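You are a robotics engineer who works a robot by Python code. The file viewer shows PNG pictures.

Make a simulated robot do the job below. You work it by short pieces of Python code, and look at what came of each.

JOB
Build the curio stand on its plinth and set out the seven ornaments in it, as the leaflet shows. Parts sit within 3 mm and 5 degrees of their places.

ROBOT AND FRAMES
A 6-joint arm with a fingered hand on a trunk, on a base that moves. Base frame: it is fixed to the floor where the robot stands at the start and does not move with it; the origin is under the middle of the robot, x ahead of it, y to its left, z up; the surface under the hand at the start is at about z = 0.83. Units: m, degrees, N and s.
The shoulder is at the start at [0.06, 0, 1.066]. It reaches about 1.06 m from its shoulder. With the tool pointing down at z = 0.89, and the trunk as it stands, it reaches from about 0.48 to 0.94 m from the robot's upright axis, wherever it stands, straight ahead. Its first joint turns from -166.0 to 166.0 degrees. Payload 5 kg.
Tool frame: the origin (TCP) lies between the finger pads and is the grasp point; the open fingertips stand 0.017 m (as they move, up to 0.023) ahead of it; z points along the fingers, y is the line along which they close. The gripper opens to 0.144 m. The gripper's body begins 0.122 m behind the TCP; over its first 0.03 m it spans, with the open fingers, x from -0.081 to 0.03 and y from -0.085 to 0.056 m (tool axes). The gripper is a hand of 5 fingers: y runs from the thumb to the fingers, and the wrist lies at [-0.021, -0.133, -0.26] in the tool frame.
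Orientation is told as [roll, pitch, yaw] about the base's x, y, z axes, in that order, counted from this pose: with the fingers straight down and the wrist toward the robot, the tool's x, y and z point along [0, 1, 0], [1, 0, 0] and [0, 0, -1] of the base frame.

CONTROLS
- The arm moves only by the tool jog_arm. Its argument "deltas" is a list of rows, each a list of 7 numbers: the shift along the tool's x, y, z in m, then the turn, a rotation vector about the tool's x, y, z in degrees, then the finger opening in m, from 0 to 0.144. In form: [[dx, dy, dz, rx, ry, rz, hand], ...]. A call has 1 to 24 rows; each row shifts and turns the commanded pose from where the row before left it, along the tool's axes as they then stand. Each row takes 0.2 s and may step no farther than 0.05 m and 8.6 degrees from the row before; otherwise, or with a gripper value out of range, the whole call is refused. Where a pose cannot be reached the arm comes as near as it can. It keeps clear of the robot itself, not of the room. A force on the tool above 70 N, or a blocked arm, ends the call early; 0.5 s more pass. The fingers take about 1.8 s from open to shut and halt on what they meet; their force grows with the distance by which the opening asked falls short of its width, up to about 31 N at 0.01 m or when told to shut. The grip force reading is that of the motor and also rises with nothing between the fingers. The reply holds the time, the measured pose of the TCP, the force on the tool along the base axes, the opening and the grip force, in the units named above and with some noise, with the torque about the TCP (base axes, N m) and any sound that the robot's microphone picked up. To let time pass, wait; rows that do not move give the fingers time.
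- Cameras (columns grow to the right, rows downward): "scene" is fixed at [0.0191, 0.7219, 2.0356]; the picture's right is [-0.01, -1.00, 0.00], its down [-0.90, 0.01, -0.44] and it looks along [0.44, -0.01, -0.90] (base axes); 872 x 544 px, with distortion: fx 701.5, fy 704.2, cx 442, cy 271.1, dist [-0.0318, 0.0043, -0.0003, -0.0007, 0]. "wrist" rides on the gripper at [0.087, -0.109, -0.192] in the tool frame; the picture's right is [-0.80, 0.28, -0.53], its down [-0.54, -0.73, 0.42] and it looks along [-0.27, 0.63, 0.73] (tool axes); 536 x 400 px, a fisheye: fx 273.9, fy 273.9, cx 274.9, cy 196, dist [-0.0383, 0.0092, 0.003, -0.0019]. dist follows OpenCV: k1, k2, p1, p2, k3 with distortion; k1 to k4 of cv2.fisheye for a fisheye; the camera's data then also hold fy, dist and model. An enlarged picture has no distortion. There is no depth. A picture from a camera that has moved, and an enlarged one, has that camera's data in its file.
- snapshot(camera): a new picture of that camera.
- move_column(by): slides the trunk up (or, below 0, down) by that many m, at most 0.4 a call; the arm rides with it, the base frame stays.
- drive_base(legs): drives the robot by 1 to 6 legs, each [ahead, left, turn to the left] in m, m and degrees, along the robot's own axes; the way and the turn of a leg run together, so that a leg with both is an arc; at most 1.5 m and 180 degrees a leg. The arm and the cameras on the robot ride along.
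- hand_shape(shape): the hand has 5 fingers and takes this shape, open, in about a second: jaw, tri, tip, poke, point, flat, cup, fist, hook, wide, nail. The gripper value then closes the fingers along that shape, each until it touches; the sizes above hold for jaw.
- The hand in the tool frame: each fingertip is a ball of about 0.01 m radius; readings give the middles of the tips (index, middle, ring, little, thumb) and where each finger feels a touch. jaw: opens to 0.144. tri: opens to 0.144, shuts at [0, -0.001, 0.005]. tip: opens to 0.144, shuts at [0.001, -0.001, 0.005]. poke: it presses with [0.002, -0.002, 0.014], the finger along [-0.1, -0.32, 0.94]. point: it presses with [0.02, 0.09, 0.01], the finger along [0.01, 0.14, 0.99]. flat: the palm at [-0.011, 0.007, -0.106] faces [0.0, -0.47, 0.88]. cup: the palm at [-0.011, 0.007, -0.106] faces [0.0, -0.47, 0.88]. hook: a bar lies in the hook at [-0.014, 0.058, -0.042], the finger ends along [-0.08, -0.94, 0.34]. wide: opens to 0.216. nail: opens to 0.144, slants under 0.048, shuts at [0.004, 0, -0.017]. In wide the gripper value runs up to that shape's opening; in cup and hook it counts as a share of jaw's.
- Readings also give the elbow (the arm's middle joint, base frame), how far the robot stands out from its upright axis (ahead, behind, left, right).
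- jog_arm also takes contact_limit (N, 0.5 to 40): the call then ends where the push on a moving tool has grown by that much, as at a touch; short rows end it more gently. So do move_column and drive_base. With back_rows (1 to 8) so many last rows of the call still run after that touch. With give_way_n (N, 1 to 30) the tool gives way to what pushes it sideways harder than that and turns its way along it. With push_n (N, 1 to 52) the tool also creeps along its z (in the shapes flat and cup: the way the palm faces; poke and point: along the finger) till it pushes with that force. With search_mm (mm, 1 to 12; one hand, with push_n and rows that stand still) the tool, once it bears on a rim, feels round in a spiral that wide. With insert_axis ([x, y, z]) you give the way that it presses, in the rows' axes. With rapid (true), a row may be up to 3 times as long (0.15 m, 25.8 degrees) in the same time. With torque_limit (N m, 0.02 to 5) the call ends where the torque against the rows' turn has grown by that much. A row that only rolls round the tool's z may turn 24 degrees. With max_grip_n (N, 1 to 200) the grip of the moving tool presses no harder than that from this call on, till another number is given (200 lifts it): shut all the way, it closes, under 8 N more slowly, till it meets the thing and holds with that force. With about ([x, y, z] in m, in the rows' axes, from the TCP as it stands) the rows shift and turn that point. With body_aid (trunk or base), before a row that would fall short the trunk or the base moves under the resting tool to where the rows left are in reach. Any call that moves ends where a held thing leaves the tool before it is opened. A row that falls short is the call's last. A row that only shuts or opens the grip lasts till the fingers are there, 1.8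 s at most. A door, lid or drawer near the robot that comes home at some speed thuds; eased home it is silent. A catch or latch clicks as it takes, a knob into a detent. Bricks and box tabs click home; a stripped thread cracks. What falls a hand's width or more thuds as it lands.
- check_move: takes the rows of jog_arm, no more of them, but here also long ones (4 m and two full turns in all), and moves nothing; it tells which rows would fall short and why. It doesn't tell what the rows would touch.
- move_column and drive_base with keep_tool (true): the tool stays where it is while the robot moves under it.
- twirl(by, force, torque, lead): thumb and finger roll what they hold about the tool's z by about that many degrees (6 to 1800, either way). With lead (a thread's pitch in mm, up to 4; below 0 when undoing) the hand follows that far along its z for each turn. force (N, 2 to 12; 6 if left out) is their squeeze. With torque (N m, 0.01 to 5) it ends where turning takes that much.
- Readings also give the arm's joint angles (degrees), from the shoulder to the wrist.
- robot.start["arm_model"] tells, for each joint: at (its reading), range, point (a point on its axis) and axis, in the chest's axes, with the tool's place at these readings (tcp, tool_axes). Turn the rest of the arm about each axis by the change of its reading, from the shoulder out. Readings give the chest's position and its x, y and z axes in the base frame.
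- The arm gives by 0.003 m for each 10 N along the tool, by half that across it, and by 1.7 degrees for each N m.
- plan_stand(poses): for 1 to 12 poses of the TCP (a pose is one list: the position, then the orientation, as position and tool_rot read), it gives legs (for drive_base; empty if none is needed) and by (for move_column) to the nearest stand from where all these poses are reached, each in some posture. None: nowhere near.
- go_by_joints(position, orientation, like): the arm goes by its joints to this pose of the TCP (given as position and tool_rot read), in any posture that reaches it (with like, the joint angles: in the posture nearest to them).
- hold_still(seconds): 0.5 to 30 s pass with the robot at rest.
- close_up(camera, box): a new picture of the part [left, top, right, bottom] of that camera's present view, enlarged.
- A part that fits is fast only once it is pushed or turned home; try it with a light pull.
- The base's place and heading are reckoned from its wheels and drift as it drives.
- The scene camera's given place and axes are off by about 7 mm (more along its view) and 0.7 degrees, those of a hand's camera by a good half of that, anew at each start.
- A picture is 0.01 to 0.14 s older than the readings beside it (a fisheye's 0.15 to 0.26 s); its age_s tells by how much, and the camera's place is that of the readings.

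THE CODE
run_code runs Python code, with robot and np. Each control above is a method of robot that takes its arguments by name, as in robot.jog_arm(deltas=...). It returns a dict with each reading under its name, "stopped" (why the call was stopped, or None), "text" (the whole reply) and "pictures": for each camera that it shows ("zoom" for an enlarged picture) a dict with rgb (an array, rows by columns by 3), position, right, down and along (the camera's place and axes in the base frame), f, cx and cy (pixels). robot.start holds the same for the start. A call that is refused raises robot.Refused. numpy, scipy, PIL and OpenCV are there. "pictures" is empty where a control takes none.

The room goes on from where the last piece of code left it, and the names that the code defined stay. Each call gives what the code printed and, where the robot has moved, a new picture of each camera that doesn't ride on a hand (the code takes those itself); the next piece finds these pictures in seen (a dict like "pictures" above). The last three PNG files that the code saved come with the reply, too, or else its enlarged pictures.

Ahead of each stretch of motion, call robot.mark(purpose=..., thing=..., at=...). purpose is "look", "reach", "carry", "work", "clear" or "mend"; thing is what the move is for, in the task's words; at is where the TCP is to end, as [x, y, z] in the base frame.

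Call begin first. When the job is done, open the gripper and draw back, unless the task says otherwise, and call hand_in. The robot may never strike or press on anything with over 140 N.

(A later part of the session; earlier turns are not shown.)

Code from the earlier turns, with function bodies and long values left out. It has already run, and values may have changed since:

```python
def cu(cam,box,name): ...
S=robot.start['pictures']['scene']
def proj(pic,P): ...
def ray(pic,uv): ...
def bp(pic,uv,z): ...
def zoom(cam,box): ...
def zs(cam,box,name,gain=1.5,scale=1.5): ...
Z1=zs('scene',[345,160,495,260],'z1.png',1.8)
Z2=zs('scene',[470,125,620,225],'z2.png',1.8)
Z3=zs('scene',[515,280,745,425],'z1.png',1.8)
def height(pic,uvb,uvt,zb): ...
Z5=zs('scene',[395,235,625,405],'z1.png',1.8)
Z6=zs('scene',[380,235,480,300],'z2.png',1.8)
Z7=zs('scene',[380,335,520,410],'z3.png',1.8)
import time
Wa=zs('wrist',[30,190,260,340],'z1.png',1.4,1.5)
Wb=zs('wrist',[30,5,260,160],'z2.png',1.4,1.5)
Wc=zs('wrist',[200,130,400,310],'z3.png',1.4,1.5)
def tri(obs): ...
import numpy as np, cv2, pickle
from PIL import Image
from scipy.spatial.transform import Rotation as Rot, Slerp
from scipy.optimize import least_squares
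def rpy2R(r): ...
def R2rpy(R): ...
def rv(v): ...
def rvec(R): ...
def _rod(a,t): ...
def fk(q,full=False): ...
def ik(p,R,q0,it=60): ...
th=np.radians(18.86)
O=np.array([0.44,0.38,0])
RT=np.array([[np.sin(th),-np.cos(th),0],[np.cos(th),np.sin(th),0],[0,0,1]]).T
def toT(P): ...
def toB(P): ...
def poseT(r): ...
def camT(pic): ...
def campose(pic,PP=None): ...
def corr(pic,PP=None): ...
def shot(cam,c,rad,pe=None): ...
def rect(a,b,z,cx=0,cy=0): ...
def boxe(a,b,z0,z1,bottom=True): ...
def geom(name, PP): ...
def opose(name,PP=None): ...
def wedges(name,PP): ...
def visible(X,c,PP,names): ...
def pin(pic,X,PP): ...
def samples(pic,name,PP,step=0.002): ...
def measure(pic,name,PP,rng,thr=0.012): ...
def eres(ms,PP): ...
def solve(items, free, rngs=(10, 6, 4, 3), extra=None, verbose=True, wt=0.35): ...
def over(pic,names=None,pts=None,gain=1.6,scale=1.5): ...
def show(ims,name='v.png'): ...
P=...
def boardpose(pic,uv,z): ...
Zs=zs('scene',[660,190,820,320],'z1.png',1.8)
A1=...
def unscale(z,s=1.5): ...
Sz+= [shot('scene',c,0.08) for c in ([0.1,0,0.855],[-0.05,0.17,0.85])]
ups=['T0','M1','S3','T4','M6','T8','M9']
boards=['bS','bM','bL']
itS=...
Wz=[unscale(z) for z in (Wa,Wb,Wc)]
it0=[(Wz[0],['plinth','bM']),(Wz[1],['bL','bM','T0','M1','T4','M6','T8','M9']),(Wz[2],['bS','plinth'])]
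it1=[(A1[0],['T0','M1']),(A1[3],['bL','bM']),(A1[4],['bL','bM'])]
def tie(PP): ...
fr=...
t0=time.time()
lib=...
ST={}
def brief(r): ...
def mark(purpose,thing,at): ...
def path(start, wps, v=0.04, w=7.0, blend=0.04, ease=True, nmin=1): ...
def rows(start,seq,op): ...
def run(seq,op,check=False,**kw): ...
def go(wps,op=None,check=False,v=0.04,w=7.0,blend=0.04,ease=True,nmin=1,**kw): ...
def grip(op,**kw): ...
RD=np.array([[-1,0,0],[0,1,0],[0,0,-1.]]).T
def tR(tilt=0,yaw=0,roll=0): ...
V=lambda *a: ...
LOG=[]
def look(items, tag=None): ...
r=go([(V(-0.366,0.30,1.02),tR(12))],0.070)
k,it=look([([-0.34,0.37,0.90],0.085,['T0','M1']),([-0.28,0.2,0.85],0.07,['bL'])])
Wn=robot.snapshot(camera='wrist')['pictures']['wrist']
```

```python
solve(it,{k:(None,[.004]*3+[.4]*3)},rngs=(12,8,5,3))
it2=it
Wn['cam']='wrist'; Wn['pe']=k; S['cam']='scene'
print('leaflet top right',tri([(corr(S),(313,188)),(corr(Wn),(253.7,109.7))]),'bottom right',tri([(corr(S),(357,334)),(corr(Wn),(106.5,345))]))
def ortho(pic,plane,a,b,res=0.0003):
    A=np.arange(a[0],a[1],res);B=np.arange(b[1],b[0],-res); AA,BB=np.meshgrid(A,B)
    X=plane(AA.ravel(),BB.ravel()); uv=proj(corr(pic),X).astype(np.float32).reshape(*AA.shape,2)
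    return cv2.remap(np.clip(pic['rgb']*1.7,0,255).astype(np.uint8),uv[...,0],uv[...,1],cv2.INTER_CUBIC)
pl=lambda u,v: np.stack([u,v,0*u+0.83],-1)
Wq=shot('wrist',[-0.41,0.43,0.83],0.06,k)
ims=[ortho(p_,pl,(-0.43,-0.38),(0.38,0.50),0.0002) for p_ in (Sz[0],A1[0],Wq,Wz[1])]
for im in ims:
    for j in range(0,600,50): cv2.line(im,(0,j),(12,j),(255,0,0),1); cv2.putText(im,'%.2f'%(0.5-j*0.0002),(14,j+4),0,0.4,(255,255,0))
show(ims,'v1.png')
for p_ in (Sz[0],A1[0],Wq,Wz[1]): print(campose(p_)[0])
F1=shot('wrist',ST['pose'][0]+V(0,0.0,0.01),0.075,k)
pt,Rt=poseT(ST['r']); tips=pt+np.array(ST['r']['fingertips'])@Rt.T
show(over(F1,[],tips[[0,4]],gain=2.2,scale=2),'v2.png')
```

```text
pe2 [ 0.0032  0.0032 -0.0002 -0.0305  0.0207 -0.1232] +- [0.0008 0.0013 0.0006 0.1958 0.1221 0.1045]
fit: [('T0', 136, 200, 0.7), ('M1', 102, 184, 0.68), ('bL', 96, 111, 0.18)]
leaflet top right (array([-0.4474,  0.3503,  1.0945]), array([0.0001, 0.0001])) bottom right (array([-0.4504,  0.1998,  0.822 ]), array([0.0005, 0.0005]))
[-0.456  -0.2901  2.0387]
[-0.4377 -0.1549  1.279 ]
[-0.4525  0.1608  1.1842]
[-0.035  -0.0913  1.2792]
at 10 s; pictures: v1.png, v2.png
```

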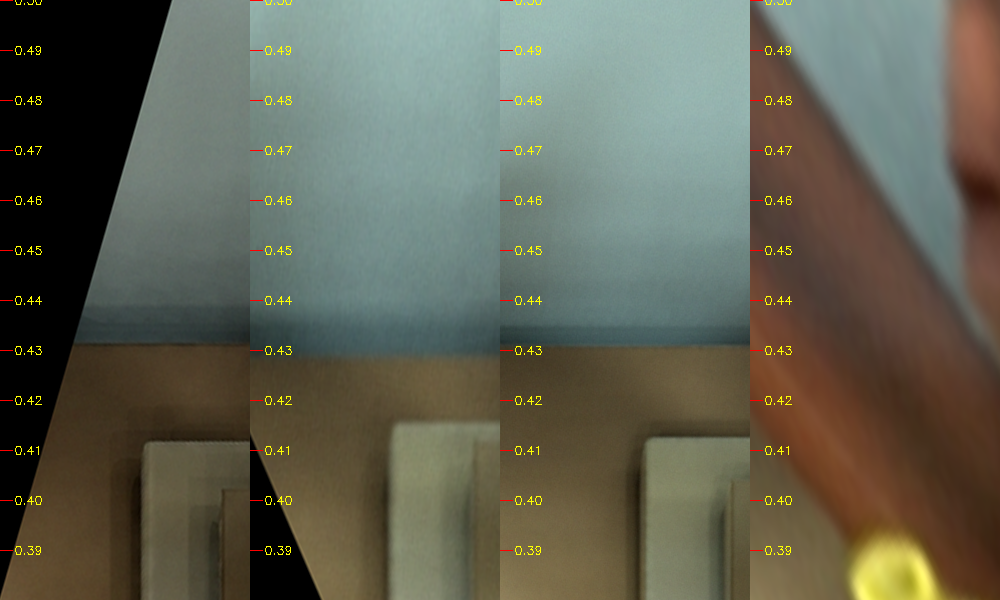

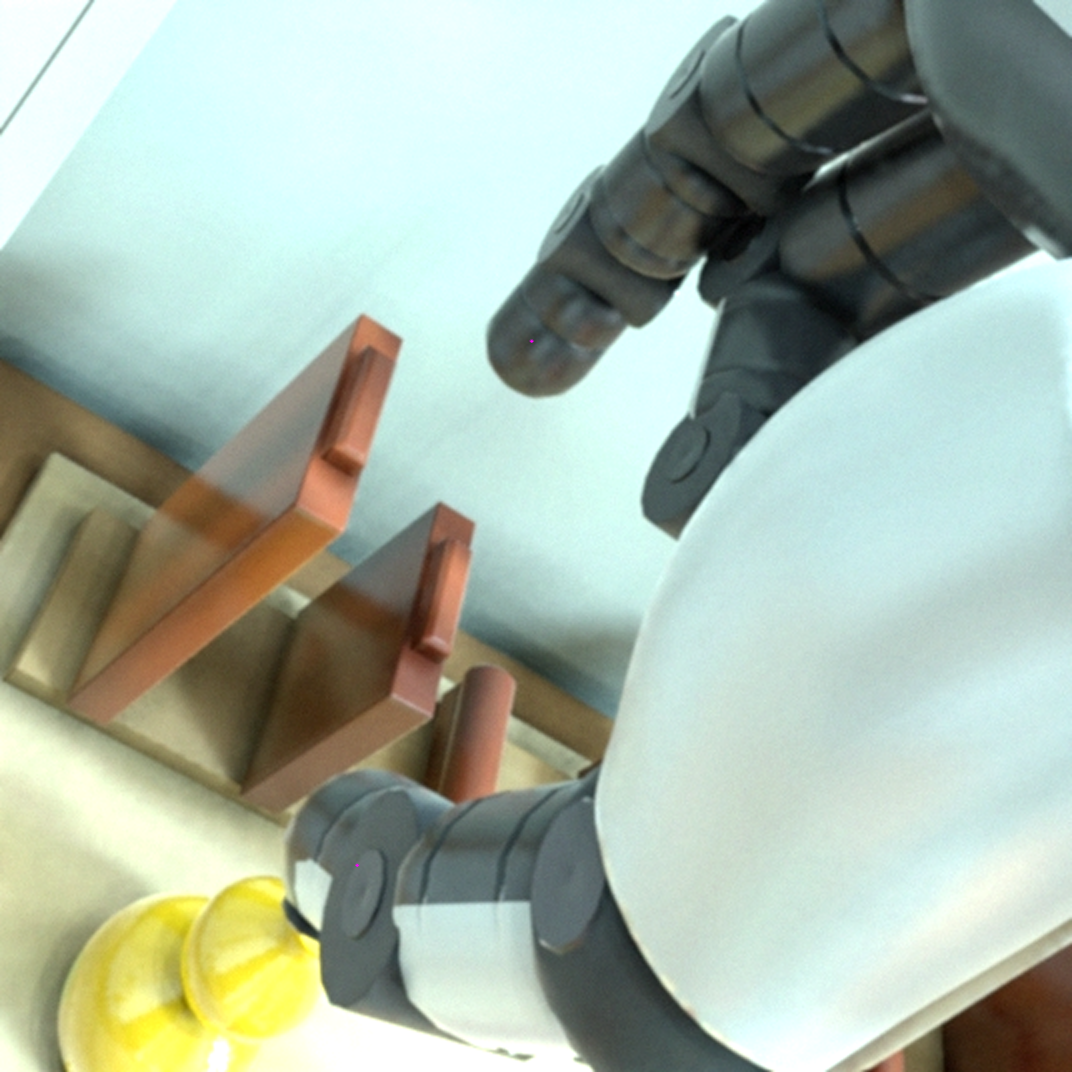

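```python
STATIC=itS+it0+it1+it2
def joint(extra_items=[],extra_free={},verbose=True):
    fr={'dim':(None,0.002),'c_scene':(np.zeros(6),[.007,.007,.012,.7,.7,.7]),'c_wrist':(np.zeros(6),[.004]*3+[.4]*3),'pe0':(np.zeros(6),[.005,.005,.002,.1,.1,.4])}
    for pic,_ in STATIC+extra_items:
        if 'pe' in pic and pic['pe'] not in fr: fr[pic['pe']]=(np.zeros(6),[.0008]*3+[.1]*3)
    for n in ups+boards+['plinth']: fr[n]=(None,[.02,.02,.02,0,0,2])
    fr.update(extra_free)
    return solve(STATIC+extra_items,fr,rngs=(4,3),extra=tie,verbose=verbose)
joint()
pt,Rt=poseT(ST['r']); tips=pt+np.array(ST['r']['fingertips'])@Rt.T
Fi=shot('wrist',tips[0],0.025,k); Ft=shot('wrist',tips[4],0.03,k)
show([over(Fi,[],tips[[0,4]],gain=2.5,scale=1.4),over(Ft,[],tips[[0,4]],gain=2.5,scale=1.4)],'v2.png')
print(Fi['f'],Ft['f'])
```

```text
dim [0.1005 0.3454 0.0839 0.0091 0.0312 0.0556 0.0114 0.1103 0.0701 0.0265 0.0137 0.0139 0.0596] +- [0.0003 0.0011 0.0003 0.0001 0.0002 0.0003 0.0001 0.0005 0.0004 0.0004 0.0003 0.0001 0.0002]
c_scene [ 0.0059  0.0011  0.0003  0.1371 -0.2286 -0.158 ] +- [0.0032 0.0035 0.0036 0.1193 0.0858 0.1588]
c_wrist [-0.0017 -0.0002  0.0027  0.2202 -0.0927 -0.4124] +- [0.003  0.0028 0.003  0.1402 0.1218 0.1391]
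pe0 [ 0.0021  0.0011 -0.0003  0.0379  0.0346  0.361 ] +- [0.0019 0.0017 0.0009 0.0849 0.0819 0.1017]
pe1 [-0.0006 -0.0004  0.     -0.0641 -0.0363  0.0486] +- [0.0007 0.0007 0.0007 0.0812 0.0796 0.0776]
pe2 [ 0.0006  0.0004 -0.      0.0402 -0.0075 -0.0452] +- [0.0007 0.0007 0.0007 0.0888 0.084  0.082 ]
T0 [-0.3687  0.3668  0.8457  0.      0.      0.1859] +- [0.0032 0.0031 0.0035 0.     0.     0.2531]
M1 [-0.3184  0.3667  0.8457  0.      0.      0.2276] +- [0.0032 0.0031 0.0035 0.     0.     0.266 ]
S3 [-0.218   0.3668  0.8457  0.      0.      0.5313] +- [0.0032 0.0031 0.0035 0.     0.     0.3978]
T4 [-0.1676  0.3673  0.8457  0.      0.      0.6945] +- [0.0033 0.0031 0.0035 0.     0.     0.3022]
M6 [-0.067   0.3674  0.8457  0.      0.      0.5209] +- [0.0033 0.0032 0.0035 0.     0.     0.3316]
T8 [0.0336 0.3678 0.8457 0.     0.     0.6357] +- [0.0034 0.0033 0.0035 0.     0.     0.3525]
M9 [0.0838 0.3679 0.8457 0.     0.     0.4675] +- [0.0035 0.0033 0.0035 0.     0.     0.3831]
bS [  0.2495   0.1445   0.8504   0.       0.     -76.1649] +- [0.0036 0.0035 0.0035 0.     0.     0.2402]
bM [-0.0969  0.1672  0.8504  0.      0.      7.6623] +- [0.0031 0.0031 0.0035 0.     0.     0.1857]
bL [ -0.2787   0.1264   0.8504   0.       0.     -89.7097] +- [0.003  0.003  0.0035 0.     0.     0.1782]
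plinth [0.     0.0009 0.8608 0.     0.     0.2151] +- [0.0032 0.0031 0.0035 0.     0.     0.1808]
fit: (40, 0.2934362695588627)
1999.5 1742.9
at 10 s; pictures: v2.png
```

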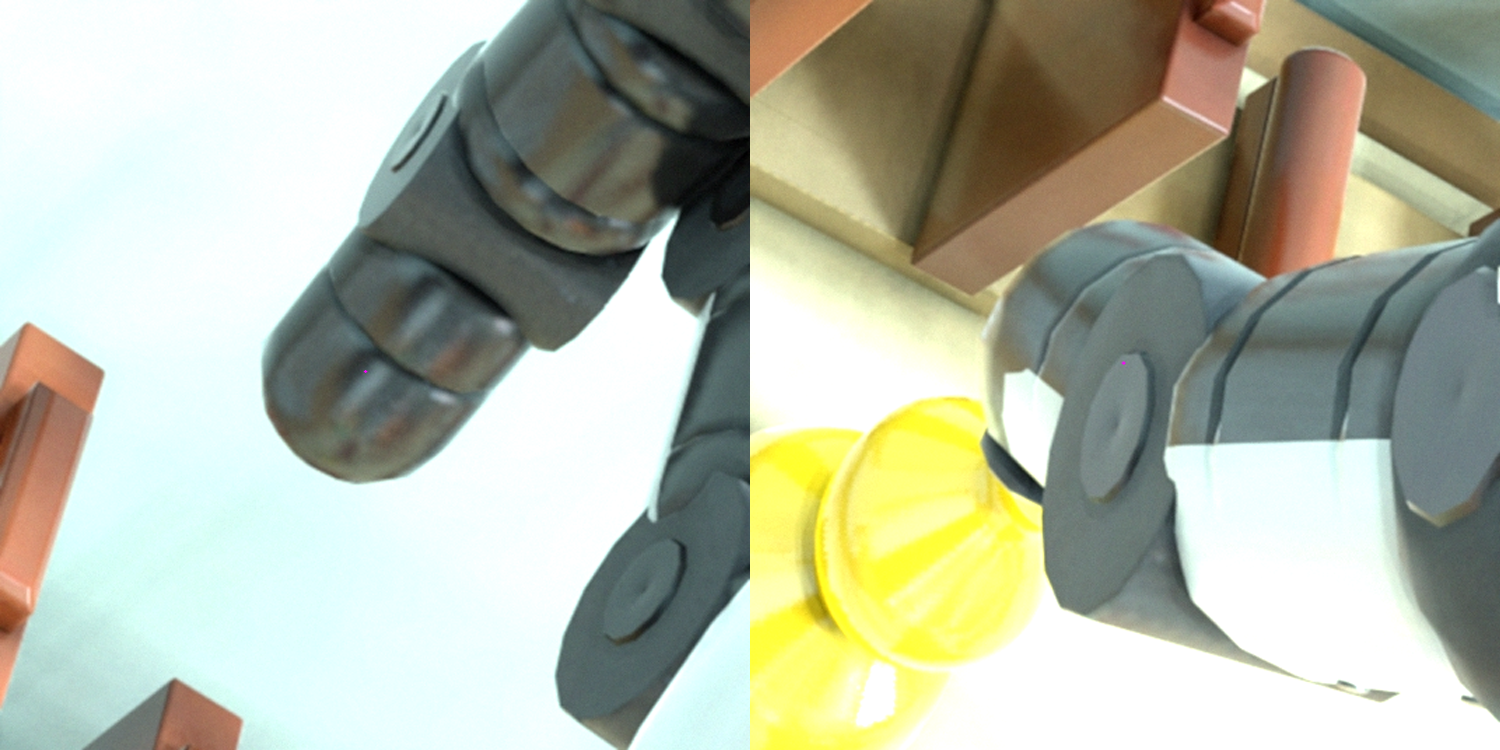

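```python
pc,Rc=campose(Fi); pt,Rt=poseT(ST['r'])
XR=ST['pose'][1].T@Rc; Xt0=(pc-pt)@Rt
print('rot reading vs cmd',rvec(Rt@ST['pose'][1].T))
ft=np.array(ST['r']['fingertips'])
obs=[(Fi,ft[0],V(367,378)/1.4),(Ft,ft[4],V(365,352)/1.4)]
def f(x):
    e=[]
    for pic,t,uv in obs:
        c=(t-x)@XR; e+=list((V(pic['f']*c[0]/c[2]+pic['cx'],pic['f']*c[1]/c[2]+pic['cy'])-uv)/5)
    return np.r_[e,(x-Xt0)/0.002]
s=least_squares(f,Xt0); print(Xt0,s.x,s.fun); Xt=s.x
lib=r'''
def toolv(pic):
    pc,Rc=campose(pic); Rt=Rc@XR.T; return pc-Rt@Xt,Rt
def locate(items,rngs=(12,8,5,3),sig=[.003]*3+[.12]*3,free={},more=[],verbose=True,extra=None):
    k,it=look(items); fr={k:(np.zeros(6),sig)}; fr.update(free)
    solve(it+more,fr,rngs=rngs,verbose=verbose,extra=extra); ST['pe']=P[k].copy()
    p,R=toolv(it[0][0]); ST['off']=p-ST['pose'][0]; ST['offR']=rvec(R@ST['pose'][1].T); ST['tv']=(p,R)
    print('tool seen',p,'seen-cmd',ST['off'],ST['offR'],'read-cmd',poseT(ST['r'])[0]-ST['pose'][0])
    return it
'''
open('lib4.py','w').write(lib); exec(lib)
p,R=toolv(Fi); ST['off']=p-ST['pose'][0]; print(ST['off'])
g=P['T0'][:3]+V(0,-0.0013,0.1103-0.014)-ST['off']; Rg=tR(15,0.3)
wp=[(g+V(0,0,0.048),Rg),(g,Rg)]
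go(wp,0.070,check=True,v=0.02,blend=0.02)
r=go(wp,0.070,v=0.02,blend=0.02); print(r['stands out'])
it3=locate([(P['T0'][:3]+V(0.01,0,0.06),0.085,['T0','M1']),([-0.28,0.2,0.85],0.07,['bL'])])
p,R=ST['tv']; tips=p+np.array(r['fingertips'])@R.T; print(tips[[0,4]]-P['T0'][:3])
show([over(it3[0][0],None,tips[[0,4]],gain=2,scale=1.8)],'v1.png')
```

```text
rot reading vs cmd [-0.2001 -0.1956 -0.1012]
[ 0.0879 -0.1049 -0.1904] [ 0.0889 -0.1047 -0.1917] [-0.8044 -1.0716  0.7047  0.7776  0.5199  0.0564 -0.662 ]
[ 0.0013  0.0003 -0.0017]
9 every row is in reach
fingertips at the last pose, as now bent (base frame): [[0.709, 0.862, 0.951], [0.65, 0.827, 1.008], [0.649, 0.804, 1.018], [0.651, 0.786, 1.026], [0.625, 0.832, 0.929]]
t=11.9 stop: None | p [-0.3682  0.3664  0.9459] F [ 0.8  0.7 -0.5] open 0.0687 grip 0.0 tips [-0.0003, 0.0448, 0.006] [-0.0005, -0.0467, 0.0041] q [-26.1, 41.6, 0.0, 45.8, -42.5, 54.8, 21.8]
[0.924, 0.319, 0.424, 0.319]
pe3 cam in tool [ 0.0879 -0.1106 -0.1916] cam in cmd [ 0.0869 -0.1092 -0.1929]
pe3 [ 0.0002  0.0009  0.0045 -0.009   0.0018 -0.0143] +- [0.0006 0.0007 0.0007 0.1069 0.0879 0.0956]
fit: [('T0', 143, 198, 0.57), ('M1', 26, 159, 0.84), ('bL', 20, 86, 1.05)]
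tool seen [-0.3684  0.364   0.9465] seen-cmd [ 0.0016 -0.0012  0.0027] [ 0.1954 -0.0385 -0.0144] read-cmd [0.0018 0.0012 0.0021]
[[ 0.0004  0.042   0.1067]
 [ 0.001  -0.0468  0.0845]]
at 12 s; pictures: scene, v1.png
```

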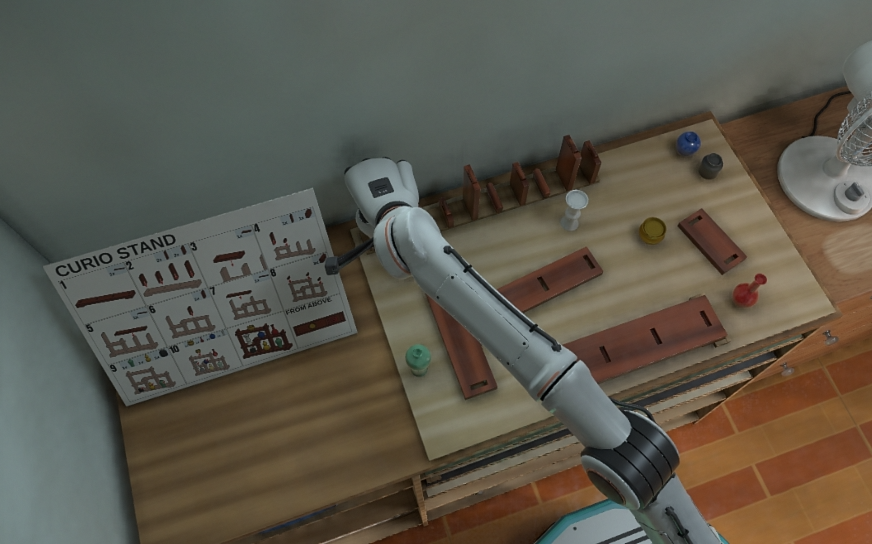

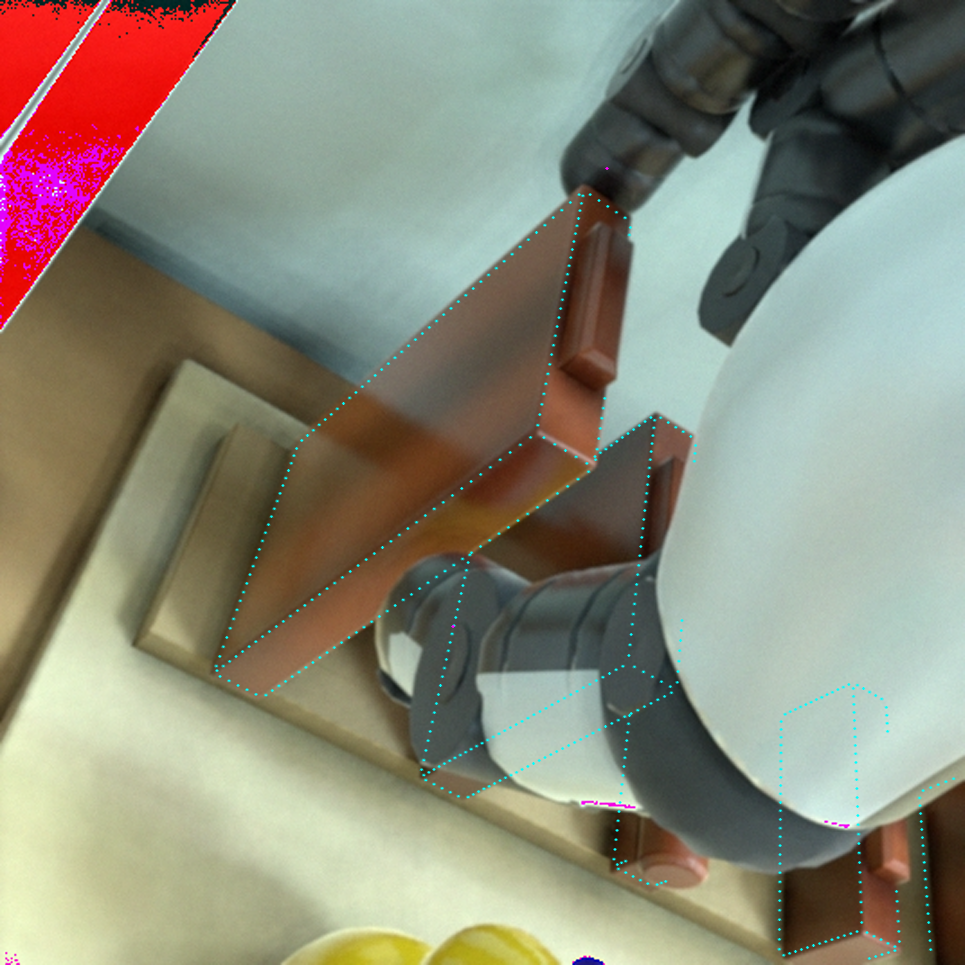

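```python
lib=open('lib2.py').read().replace("np.clip(pic['rgb']*gain,0,255)","np.clip(pic['rgb']*float(gain),0,255)"); open('lib2.py','w').write(lib); exec(lib)
p,R=ST['pose']
seq=[(p+V(-0.0005,0.0013,-0.005),R)]*2
r=run(seq,[0.066,0.0],max_grip_n=12); print(r['text'])
P['T0_rack']=P['T0'].copy()
it4=locate([(P['T0'][:3]+V(0.01,0,0.06),0.085,['T0','M1'])],rngs=(8,5,3))
p,R=ST['tv']; tips=p+np.array(r['fingertips'])@R.T; print(tips[[0,4]]-P['T0'][:3])
show([over(it4[0][0],None,tips[[0,4]],gain=2,scale=1.8)],'v1.png')
```

```text
t=13.4 stop: None | p [-0.3678  0.3667  0.9393] F [-0.4 -0.1  0.7] open 0.053 grip 12.4 tips [-0.0001, 0.0358, 0.0044] [-0.0001, -0.0388, 0.0047] q [-26.1, 41.7, 0.0, 46.2, -42.5, 54.2, 22.2]
   > touch: [[-0.0003, 0.0294, 0.0041], -, -, -, [-0.0001, -0.0302, 0.0064]]
clock: 13.4
position: [0.6681, 0.8466, 0.9393]
tool_rot: [-0.1, -15.0, 19.4]
contact_force: [-0.2, 0.4, 0.7]
torque: [0.0, 0.06, 0.01]
opening: 0.053
gripper_force: 12.4
shape: tip
fingertips: [[-0.0001, 0.0358, 0.0044], [-0.0119, -0.0059, -0.0747], [-0.0351, -0.0101, -0.0848], [-0.0514, -0.011, -0.0936], [-0.0001, -0.0388, 0.0047]]
touch: [[-0.0003, 0.0294, 0.0041], -, -, -, [-0.0001, -0.0302, 0.0064]]
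joint angles: [-26.1, 41.7, 0.0, 46.2, -42.5, 54.2, 22.2]
elbow: [0.1978, 0.4737, 1.1068]
joints allow a turn about the tool's z of: [20.0, -50.0]
trunk travel left (down, up): [-0.275, 0.315]
robot x, y, heading: [-0.0423, 0.2681, 18.6]
stands out: [0.92, 0.319, 0.424, 0.319]
chest position: [-0.0462, 0.2696, 0.8663]
chest axes: [[0.9472, 0.3207, -0.0016], [-0.3207, 0.9472, -0.0013], [0.0011, 0.0018, 1.0]]
pe4 cam in tool [ 0.0896 -0.1087 -0.1926] cam in cmd [ 0.0866 -0.1087 -0.1931]
pe4 [ 0.0016  0.0018  0.0005  0.0258  0.0043 -0.0128] +- [0.0007 0.0009 0.001  0.1098 0.099  0.112 ]
fit: [('T0', 128, 198, 0.69), ('M1', 28, 157, 0.21)]
tool seen [-0.3676  0.3667  0.9377] seen-cmd [ 0.0029  0.0002 -0.0011] [0.2144 0.0498 0.0251] read-cmd [0.0027 0.0002 0.0005]
[[ 0.001   0.0356  0.0971]
 [ 0.0014 -0.0363  0.0772]]
at 13 s; pictures: scene, v1.png
```

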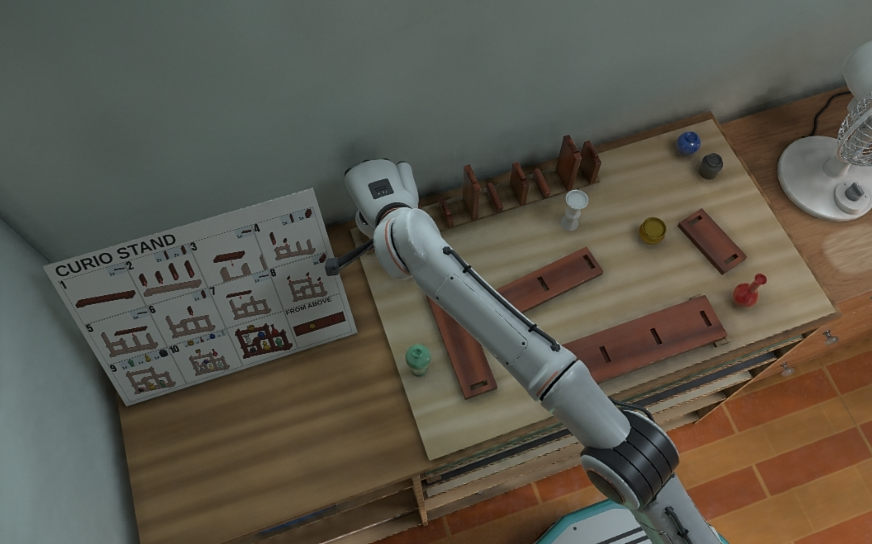

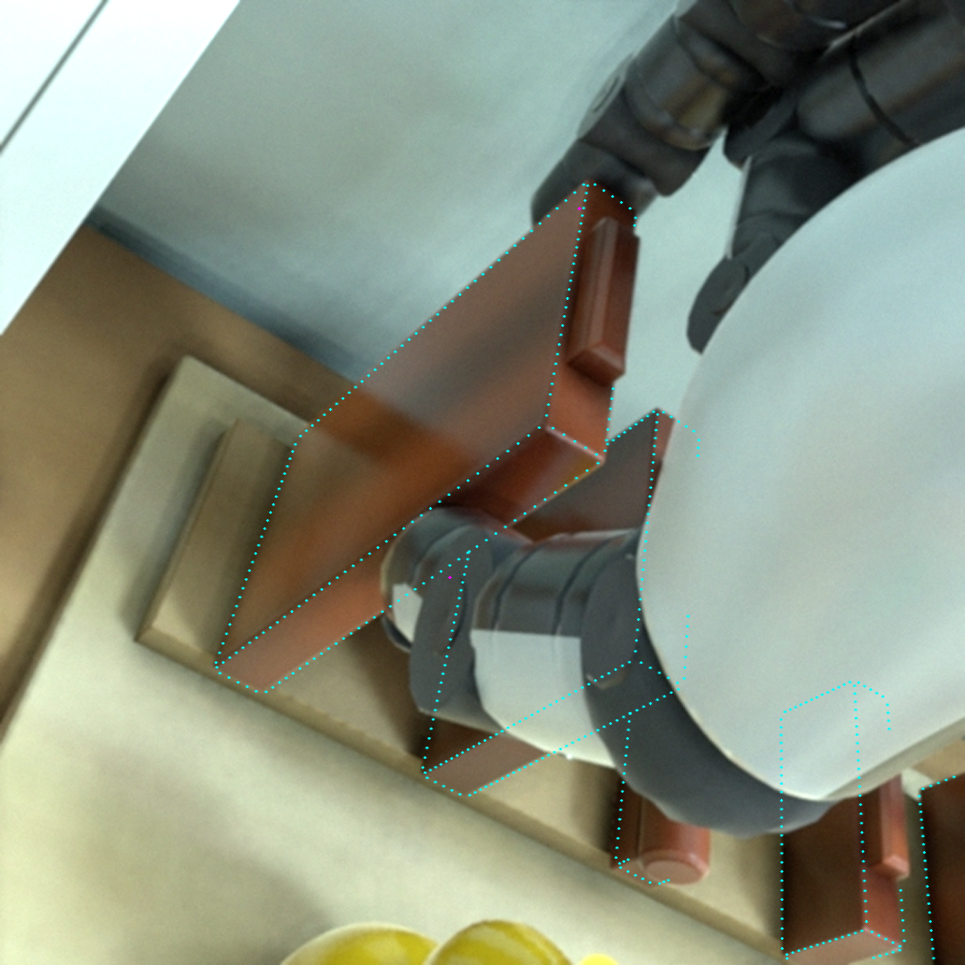

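```python
lib=r'''
def look(items,tag=None):
    k='pe%d'%(len(LOG)+2); P[k]=np.zeros(6)
    pt,Rt=ST['pose']; pt=pt+ST['off']; Rt=rv(ST['offR'])@Rt
    base=robot.snapshot(camera='wrist')['pictures']['wrist']; base['cam']='wrist'
    p0,R0_=camT(base); e=P['c_wrist']
    Rn=Rt@XR@rv(e[3:]).T; pn=pt+Rt@Xt-Rn@e[:3]
    P[k]=np.r_[pn-p0,rvec(Rn@R0_.T)]
    it=[(shot('wrist',c,rad,k),ns) for c,rad,ns in items]
    LOG.append(dict(k=k,it=it,r=ST['r'],cmd=ST['pose'],tag=tag))
    return k,it
def locate(items,rngs=(12,8,5,3),sig=[.002]*3+[.15]*3,free={},more=[],verbose=True,extra=None):
    k,it=look(items); fr={k:(None,sig)}; fr.update(free)
    solve(it+more,fr,rngs=rngs,verbose=verbose,extra=extra)
    p,R=toolv(it[0][0]); ST['off']=p-ST['pose'][0]; ST['offR']=rvec(R@ST['pose'][1].T); ST['tv']=(p,R)
    LOG[-1]['tv']=(p,R)
    print('tool seen',p,'seen-cmd',ST['off'],ST['offR'],'read-cmd',poseT(ST['r'])[0]-ST['pose'][0])
    return it
def toolnow(): return ST['pose'][0]+ST['off'], rv(ST['offR'])@ST['pose'][1]
def attach(n):
    p,R=toolnow(); po,Ro=opose(n); ST['held']=n; ST['rel']=((po-p)@R,R.T@Ro)
def follow():
    p,R=toolnow(); t,Q=ST['rel']; P[ST['held']]=np.r_[p+R@t,rvec(R@Q)]
def cmd_for(po,Ro):
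    t,Q=ST['rel']; R=Ro@Q.T; p=po-R@t
    return p-ST['off'], rv(ST['offR']).T@R
def slot(i,z=0):
    p,R=opose('plinth'); return p+R@V((i-2.5)*P['dim'][0],0,z),R
'''
open('lib4.py','a').write(lib); exec(lib)
attach('T0'); print(ST['rel'][0])
ps,Rs=slot(3); ph,Rh=cmd_for(ps+V(0,0,0.018),Rs)
mark('carry','tall upright',ph-V(0,0,0.018))
p,R=ST['pose']
r=go([(p+V(0,0,0.02),R)],0.0,v=0.012,ease=True)
```

```text
[ 0.001  -0.024   0.0887]
t=14.6 stop: None | p [-0.369   0.3676  0.9596] F [ 0.3 -0.3 -0.6] open 0.0523 grip 12.4 tips [0.0009, 0.0355, 0.0059] [-0.0001, -0.0388, 0.0047] q [-26.2, 43.0, 0.0, 41.4, -42.3, 57.9, 19.0]
   > touch: [[-0.0001, 0.0284, 0.004], -, -, -, [-0.0004, -0.0298, 0.0064]]
at 15 s; pictures: scene
```

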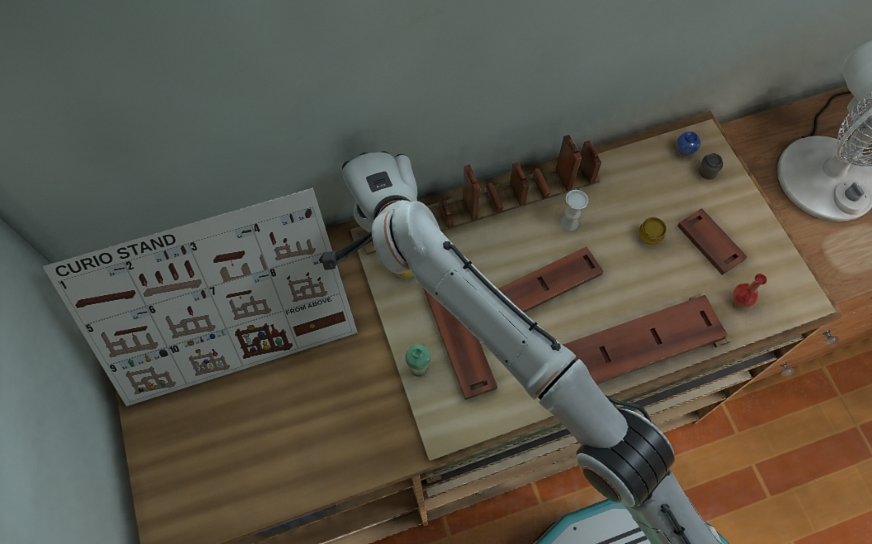

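```python
p,R=ST['pose']
wp=[(p+V(0,-0.015,0.10),R),(V(-0.25,0.22,p[2]+0.10),R),(ph+V(0,0,0.045),Rh),(ph,Rh)]
go(wp,0.0,check=True,blend=0.03)
r=go(wp,0.0,blend=0.03)
follow()
def heldfit(n,others,rad=0.07,verbose=True,rngs=(12,8,5,3),wr=None,sig=[.002]*3+[1.5]*3):
    follow(); po,Ro=opose(n); H=geom(n,P)[1][0][1][2]; c=po+Ro@V(0,0,H/2)
    sc=[(shot('scene',c,max(rad,0.08)),[n]+others)]
    items=wr or [(c-V(0,0,0.01),rad+0.01,[n]+others),(po+V(-0.1,0,-0.02),0.07,others)]
    it=locate(items,rngs=rngs,free={n:(None,sig)},more=sc,verbose=verbose)
    attach(n); return it,sc
it,sc=heldfit('T0',['plinth'])
print(P['T0'][:3]-ps, ST['rel'][0])
show([over(it[0][0],gain=1.8),over(sc[0][0],gain=1.8,scale=1.3)],'v1.png')
```

```text
20 would fall short: row 16, 17, 18, 19, 20 (row 16: the arm would meet the robot's body; short by 0.005 m and 0.0 degrees; the last pose is in reach with the trunk moved by 0.1 m; with body_aid the robot looks for a place from which the rows are in reach)
fingertips at the last pose, as now bent (base frame): [[0.491, 0.345, 0.976], [0.438, 0.313, 1.053], [0.44, 0.29, 1.061], [0.443, 0.272, 1.067], [0.424, 0.321, 0.959]]
t=19.4 stop: None | p [-0.0094  0.0433  1.0253] F [ 0.7  0.2 -0.5] open 0.0523 grip 12.7 tips [0.0009, 0.0355, 0.0059] [0.0011, -0.0387, 0.0039] q [12.5, -25.9, 0.0, 115.5, 3.8, 46.5, -32.6]
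   > touch: [[0.0004, 0.0289, 0.0041], -, -, -, [0.0009, -0.0294, 0.0059]]
   > out of reach, approached as far as the arm can: row 16 (row 16: the arm would meet the robot's body; short by 0.004 m and 0.0 degrees)
pe5 [ 0.063  -0.041  -0.0512  0.0255 -0.0415 -0.0757] +- [0.001  0.0011 0.0017 0.1398 0.1418 0.1471]
T0 [ 0.0519  0.003   0.8804 -1.0972  0.5058 -0.0189] +- [0.0007 0.0007 0.0016 0.4044 0.3746 0.8866]
fit: [('T0', 44, 85, 0.64), ('plinth', 1, 126, 0.36), ('plinth', 1, 42, 0.41), ('T0', 37, 200, 1.1), ('plinth', 105, 194, 0.22)]
tool seen [0.0539 0.0014 0.9717] seen-cmd [ 0.0054  0.0006 -0.0001] [ 0.2246 -0.0305  0.0012] read-cmd [-0.0578  0.0425  0.0535]
[0.0017 0.0019 0.0196] [ 0.002  -0.0224  0.0885]
at 19 s; pictures: scene, v1.png
```

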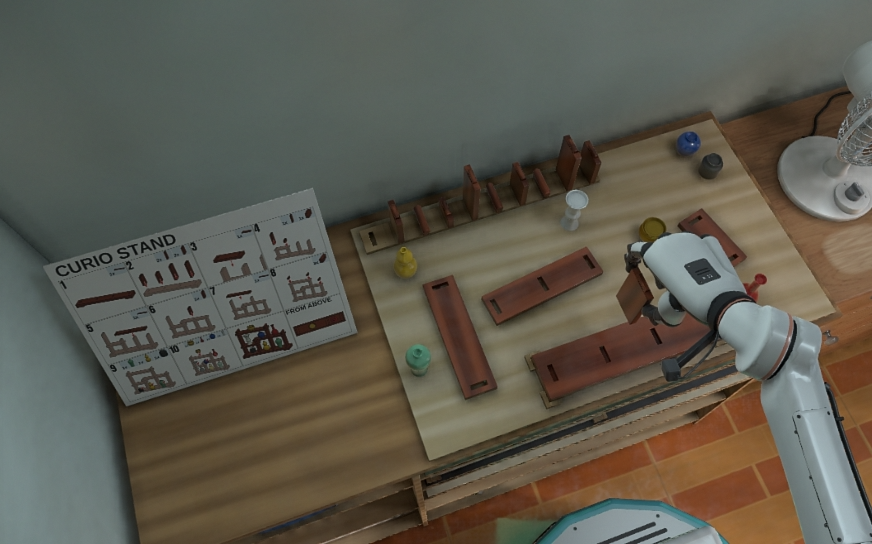

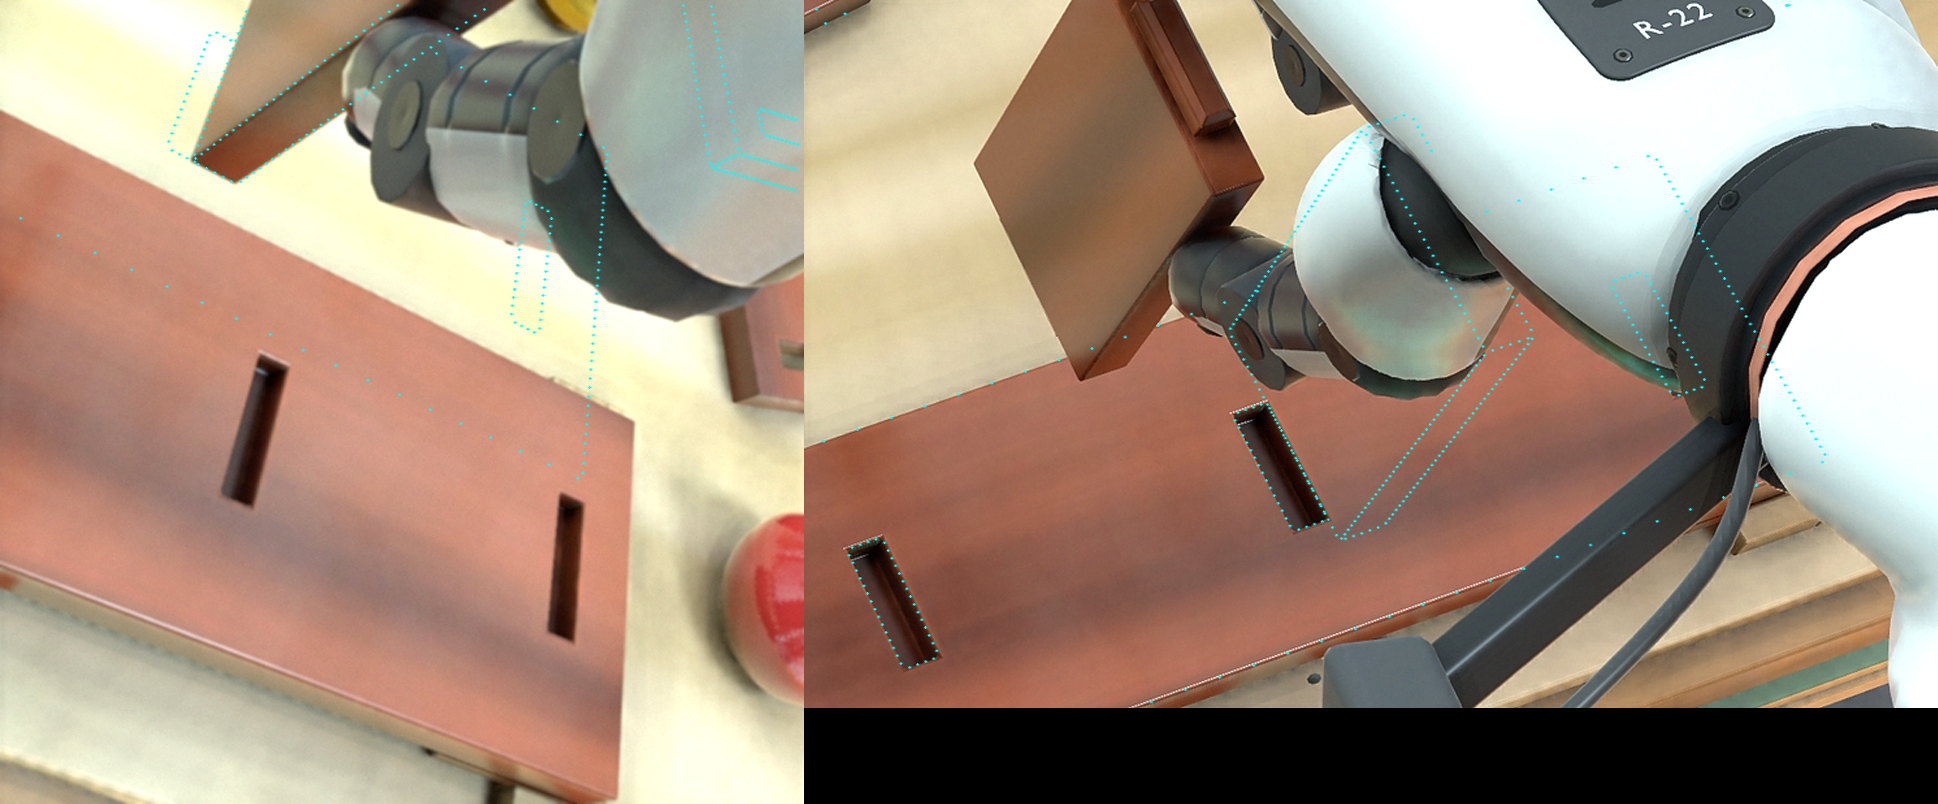

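```python
r=ST['r']; print(r['text'])
lib=r'''
def run(seq,op,check=False,gate=True,**kw):
    rw=rows(ST['pose'],seq,op)
    if check or (gate and len(seq)>2):
        t=robot.check_move(deltas=rw[:24])['text']
        if check: print(len(rw),t); return
        if not t.startswith('every row'): raise RuntimeError('not run: '+t)
    for i in range(0,len(rw),24):
        r=robot.jog_arm(deltas=rw[i:i+24],**kw); ST['r']=r
        short='out of reach' in r['text']
        if r['stopped'] or short: break
    ST['op']=rw[-1][6]
    if r['stopped'] or short or 'push_n' in kw or 'give_way_n' in kw:
        p,R=poseT(r); ST['pose']=(p+ST['bias'],seq[-1][1] if np.linalg.norm(rvec(R.T@seq[-1][1]))<1.5 else R)
    else:
        ST['pose']=seq[-1]; ST['bias']=0.6*ST['bias']+0.4*(seq[-1][0]-poseT(r)[0])
    brief(r); return r
def pb(p,R): return [*map(float,toB(p)),*map(float,R2rpy(RT@R))]
'''
open('lib4.py','a').write(lib); exec(lib)
ST['bias']=V(-0.0017,-0.0007,-0.0008)
ST['pose']=(poseT(r)[0]+ST['bias'],ST['pose'][1]); ST['off']=V(0.002,0,0); LOG.pop()
T=15
poses={'r1':([-0.318,0.3665,0.90],tR(T)),'r1up':([-0.318,0.35,1.0],tR(T)),'r2':([-0.268,0.3665,0.86],tR(T)),
's1':([-0.15,0,0.915],tR(T)),'s2':([-0.05,0,0.915],tR(T)),'s3':([0.05,0,0.955],tR(T)),'s2short':([-0.05,0,0.96],tR(T)),'s2up':([-0.05,0,1.03],tR(T)),'s1top':([-0.15,0,1.12],tR(T)),'s3top':([0.05,0,1.12],tR(T)),
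'short-':([0.25,0.145,0.845],tR(0,-76)),'long+':([-0.281,0.1225,0.845],tR(0,90))}
print(robot.plan_stand(poses=[pb(*x) for x in poses.values()])['text'])
Rb=Rot.from_euler('z',th).as_matrix()
for bu,bv,dz in [(-0.05,-0.496,-0.1),(-0.05,-0.53,-0.1),(-0.05,-0.55,-0.1),(-0.05,-0.55,-0.2),(-0.05,-0.57,-0.12)]:
    ch=O+RT@np.array([bu,bv,1.0643+dz]); print(bu,bv,dz,ch)
    for k,(p_,R_) in poses.items():
        q,e=ik(Rb.T@(O+RT@np.array(p_)-ch),Rb.T@RT@R_,[0,20,100,0,50,0])
        print('  ',k,np.round(q),round(e,4))
Zc=zs('scene',[650,380,872,544],'z1.png',1.3,1)
```

```text
clock: 19.4
position: [0.4779, 0.4029, 1.0253]
tool_rot: [-0.2, -15.2, 19.4]
contact_force: [0.4, -0.6, -0.5]
torque: [0.01, 0.02, -0.03]
opening: 0.0523
gripper_force: 12.7
shape: tip
fingertips: [[0.0009, 0.0355, 0.0059], [-0.0118, -0.0028, -0.0842], [-0.0345, -0.0061, -0.0925], [-0.0533, -0.0078, -0.1001], [0.0011, -0.0387, 0.0039]]
touch: [[0.0004, 0.0289, 0.0041], -, -, -, [0.0009, -0.0294, 0.0059]]
joint angles: [12.5, -25.9, 0.0, 115.5, 3.8, 46.5, -32.6]
elbow: [-0.1098, 0.2764, 1.2011]
out of reach, approached as far as the arm can: row 16 (row 16: the arm would meet the robot's body; short by 0.004 m and 0.0 degrees)
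joints allow a turn about the tool's z of: [0.0, -100.0]
trunk travel left (down, up): [-0.275, 0.315]
robot x, y, heading: [-0.0423, 0.2681, 18.6]
stands out: [0.598, 0.319, 0.319, 0.319]
chest position: [-0.0475, 0.2675, 0.8648]
chest axes: [[0.9472, 0.3207, -0.0002], [-0.3207, 0.9472, -0.0003], [0.0001, 0.0004, 1.0]]
legs: [[0.0, 0.225, 0.0], [0.0, 0.0, -15.0]]
by: 0.1
-0.05 -0.496 -0.1 [-0.0455  0.267   0.9643]
   r1 [-22.  39.  70. -49.  31.  44.] 0.0
   r1up [-23.  34.  65. -42.  42.  30.] 0.0
   r2 [-18.  38.  77. -52.  23.  50.] 0.0
   s1 [-18. -27. 146. -61.  20.  61.] 0.0
   s2 [  5. -29. 147.  18.  12. -27.] 0.0078
   s3 [ 27. -27. 140.  43.  31. -73.] 0.0
   s2short [  5. -32. 143.   7.  21. -20.] 0.0
   s2up [  5. -35. 135.  -1.  33. -18.] 0.0
   s1top [-18. -32. 120. -35.  50.  14.] 0.0
   s3top [ 26. -30. 119.  15.  54. -53.] 0.0
   short- [ 18.  24.  95. -58.  56.  69.] 0.0
   long+ [ -10.   29.   88.   21.   74. -121.] 0.0
-0.05 -0.53 -0.1 [-0.0777  0.256   0.9643]
   r1 [-21.  46.  59. -44.  35.  36.] 0.0
   r1up [-22.  41.  54. -39.  45.  24.] 0.0
   r2 [-17.  44.  67. -45.  26.  40.] 0.0
   s1 [-16. -20. 141. -63.  17.  63.] 0.0
   s2 [  4. -22. 143.  21.   9. -28.] 0.0
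   s3 [ 24. -21. 136.  44.  28. -71.] 0.0
   s2short [  4. -26. 139.   8.  18. -19.] 0.0
   s2up [  4. -29. 131.  -0.  30. -17.] 0.0
   s1top [-16. -27. 117. -32.  48.  13.] 0.0
   s3top [ 24. -25. 115.  14.  50. -49.] 0.0
   short- [ 17.  29.  88. -58.  59.  67.] 0.0
   long+ [  -9.   34.   80.   19.   78. -120.] 0.0
-0.05 -0.55 -0.1 [-0.0966  0.2495  0.9643]
   r1 [-21.  50.  52. -41.  37.  31.] 0.0
   r1up [-21.  45.  46. -38.  49.  20.] 0.0
   r2 [-17.  48.  61. -41.  28.  35.] 0.0
   s1 [-15. -17. 139. -63.  16.  64.] 0.0
   s2 [  4. -19. 140.  22.   8. -29.] 0.0
   s3 [ 22. -18. 133.  44.  26. -69.] 0.0
   s2short [  4. -22. 136.   8.  17. -18.] 0.0
   s2up [  4. -25. 128.  -0.  29. -16.] 0.0
   s1top [-15. -24. 115. -31.  46.  12.] 0.0
   s3top [ 22. -22. 113.  14.  49. -47.] 0.0
   short- [ 17.  32.  83. -58.  61.  65.] 0.0
   long+ [  -9.   38.   74.   17.   80. -119.] 0.0
-0.05 -0.55 -0.2 [-0.0966  0.2495  0.8643]
   r1 [-21.  50.  37. -37.  52.  16.] 0.0
   r1up [-21.  58.  10. -39.  75.   1.] 0.0113
   r2 [-17.  45.  52. -34.  40.  20.] 0.0
   s1 [-15. -23. 129. -36.  30.  28.] 0.0
   s2 [  4. -24. 130.   1.  27. -16.] 0.0
   s3 [ 22. -21. 122.  22.  39. -52.] 0.0
   s2short [  4. -25. 124.  -3.  34. -16.] 0.0
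   s2up [  4. -25. 114.  -7.  45. -18.] 0.0
   s1top [-15. -20.  98. -32.  61.   2.] 0.0
   s3top [ 22. -19.  96.   4.  64. -44.] 0.0
   short- [ 17.  28.  75. -56.  72.  53.] 0.0
   long+ [  -9.   34.   66.   10.   92. -116.] 0.0
-0.05 -0.57 -0.12 [-0.1156  0.2431  0.9443]
   r1 [-20.  55.  40. -38.  44.  23.] 0.0
   r1up [-20.  53.  29. -37.  58.  12.] 0.0
   r2 [-16.  51.  52. -36.  33.  26.] 0.0
   s1 [-14. -15. 134. -54.  17.  53.] 0.0
   s2 [  4. -17. 135.  14.  11. -22.] 0.0
   s3 [ 21. -15. 128.  38.  27. -63.] 0.0
   s2short [  4. -19. 131.   5.  19. -17.] 0.0
   s2up [  4. -22. 123.  -2.  31. -16.] 0.0
   s1top [-14. -20. 109. -30.  48.   9.] 0.0
   s3top [ 21. -18. 108.  11.  50. -45.] 0.0
   short- [ 16.  34.  77. -57.  65.  61.] 0.0
   long+ [  -9.   40.   67.   15.   84. -118.] 0.0
at 19 s; pictures: scene, z1.png
```

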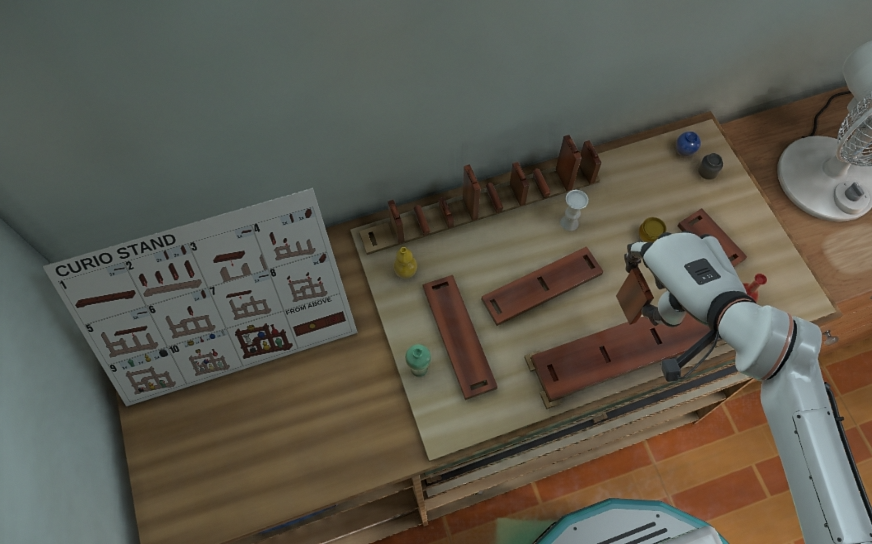

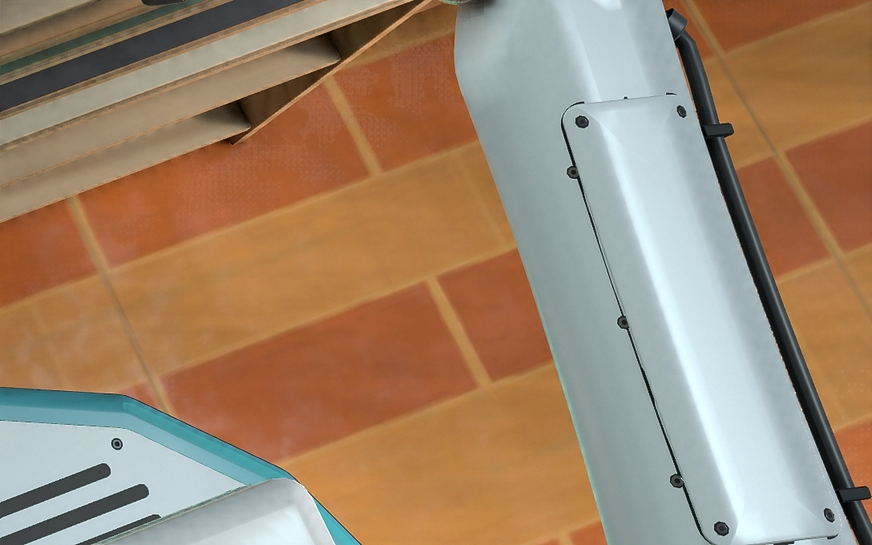

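```python
mark('carry','tall upright',ph-V(0,0,0.018))
r=robot.drive_base(legs=[[-0.072,0.04,0]],keep_tool=True); brief(r)
r=robot.move_column(by=0.06,keep_tool=True); brief(r); print(toT(r['chest position']),r['tool_rot'])
ST['r']=r; ST['pose']=(poseT(r)[0]+ST['bias'],ST['pose'][1])
del poses['r1up']; poses['r9']=([0.084,0.367,0.93],tR(15)); poses['r8']=([0.034,0.35,1.03],tR(15)); poses['r1']=([-0.318,0.367,0.94],tR(15)); poses['s1up']=([-0.15,0,1.04],tR(15))
print(robot.plan_stand(poses=[pb(*x) for x in list(poses.values())[:12]])['text'],robot.plan_stand(poses=[pb(*x) for x in list(poses.values())[12:]])['text'])
ST['rel']=(V(0.001,-0.024,0.0887),ST['rel'][1])
ph,Rh=cmd_for(ps+V(0,0,0.018),Rs); Rh=ST['pose'][1]
r=go([(ph+V(0,0,0.03),Rh),(ph,Rh)],0.0,blend=0.03,v=0.03)
it,sc=heldfit('T0',['plinth'],rngs=(16,12,8,5,3))
print(P['T0'][:3]-ps, ST['rel'][0])
show([over(it[0][0],gain=1.5),over(sc[0][0],gain=1.5,scale=1.3)],'v1.png')
```

```text
t=21.7 stop: None | p [-0.0096  0.0413  1.0255] F [-0.2 -0.6 -0.4] open 0.0523 grip 12.1 tips [0.0009, 0.0355, 0.0059] [0.0011, -0.0387, 0.0039] q [16.1, -12.8, 0.0, 105.0, 9.3, 45.0, -38.9]
   > touch: [[0.0011, 0.0288, 0.0042], -, -, -, [0.0011, -0.0294, 0.0065]]
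t=23.4 stop: None | p [-0.0092  0.0416  1.0252] F [ 0.4  0.6 -0.1] open 0.0523 grip 12.1 tips [0.0009, 0.0355, 0.0059] [0.0003, -0.037, 0.0044] q [16.1, -12.7, 0.0, 112.9, 16.3, 36.3, -42.1]
   > touch: [[0.0014, 0.0291, 0.0042], -, -, -, [-0.0001, -0.0296, 0.0061]]
[-0.0912 -0.57    0.9216] [-0.2, -15.1, 19.4]
legs: [[0.15, 0.075, 0.0], [0.0, 0.0, 60.0]]
by: 0.0 legs: [[0.15, -0.15, 0.0]]
by: 0.0
t=25.1 stop: None | p [0.0501 0.0007 0.971 ] F [ 0.  0. -1.] open 0.0523 grip 12.0 tips [0.0009, 0.0355, 0.0059] [0.0003, -0.037, 0.0044] q [27.2, -14.0, 0.0, 121.8, 35.4, 36.4, -67.5]
   > touch: [[-0.0001, 0.0294, 0.0035], -, -, -, [0.0005, -0.0294, 0.0064]]
pe5 [ 0.0027 -0.0002  0.0019 -0.1565  0.0371  0.0443] +- [0.0005 0.0005 0.0005 0.1165 0.0762 0.0864]
T0 [ 0.0512  0.0017  0.8787  1.4514 -0.4055  0.4172] +- [0.0003 0.0002 0.0005 0.1392 0.1142 0.2094]
fit: [('T0', 168, 198, 0.53), ('plinth', 84, 129, 0.22), ('plinth', 68, 71, 0.19), ('T0', 189, 200, 0.35), ('plinth', 97, 180, 0.18)]
tool seen [ 0.0523 -0.0004  0.9697] seen-cmd [ 0.0039  0.0004 -0.001 ] [0.1949 0.0538 0.0719] read-cmd [0.0017 0.0015 0.0003]
[0.0009 0.0005 0.0179] [ 0.001  -0.0219  0.0883]
at 25 s; pictures: scene, v1.png
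```

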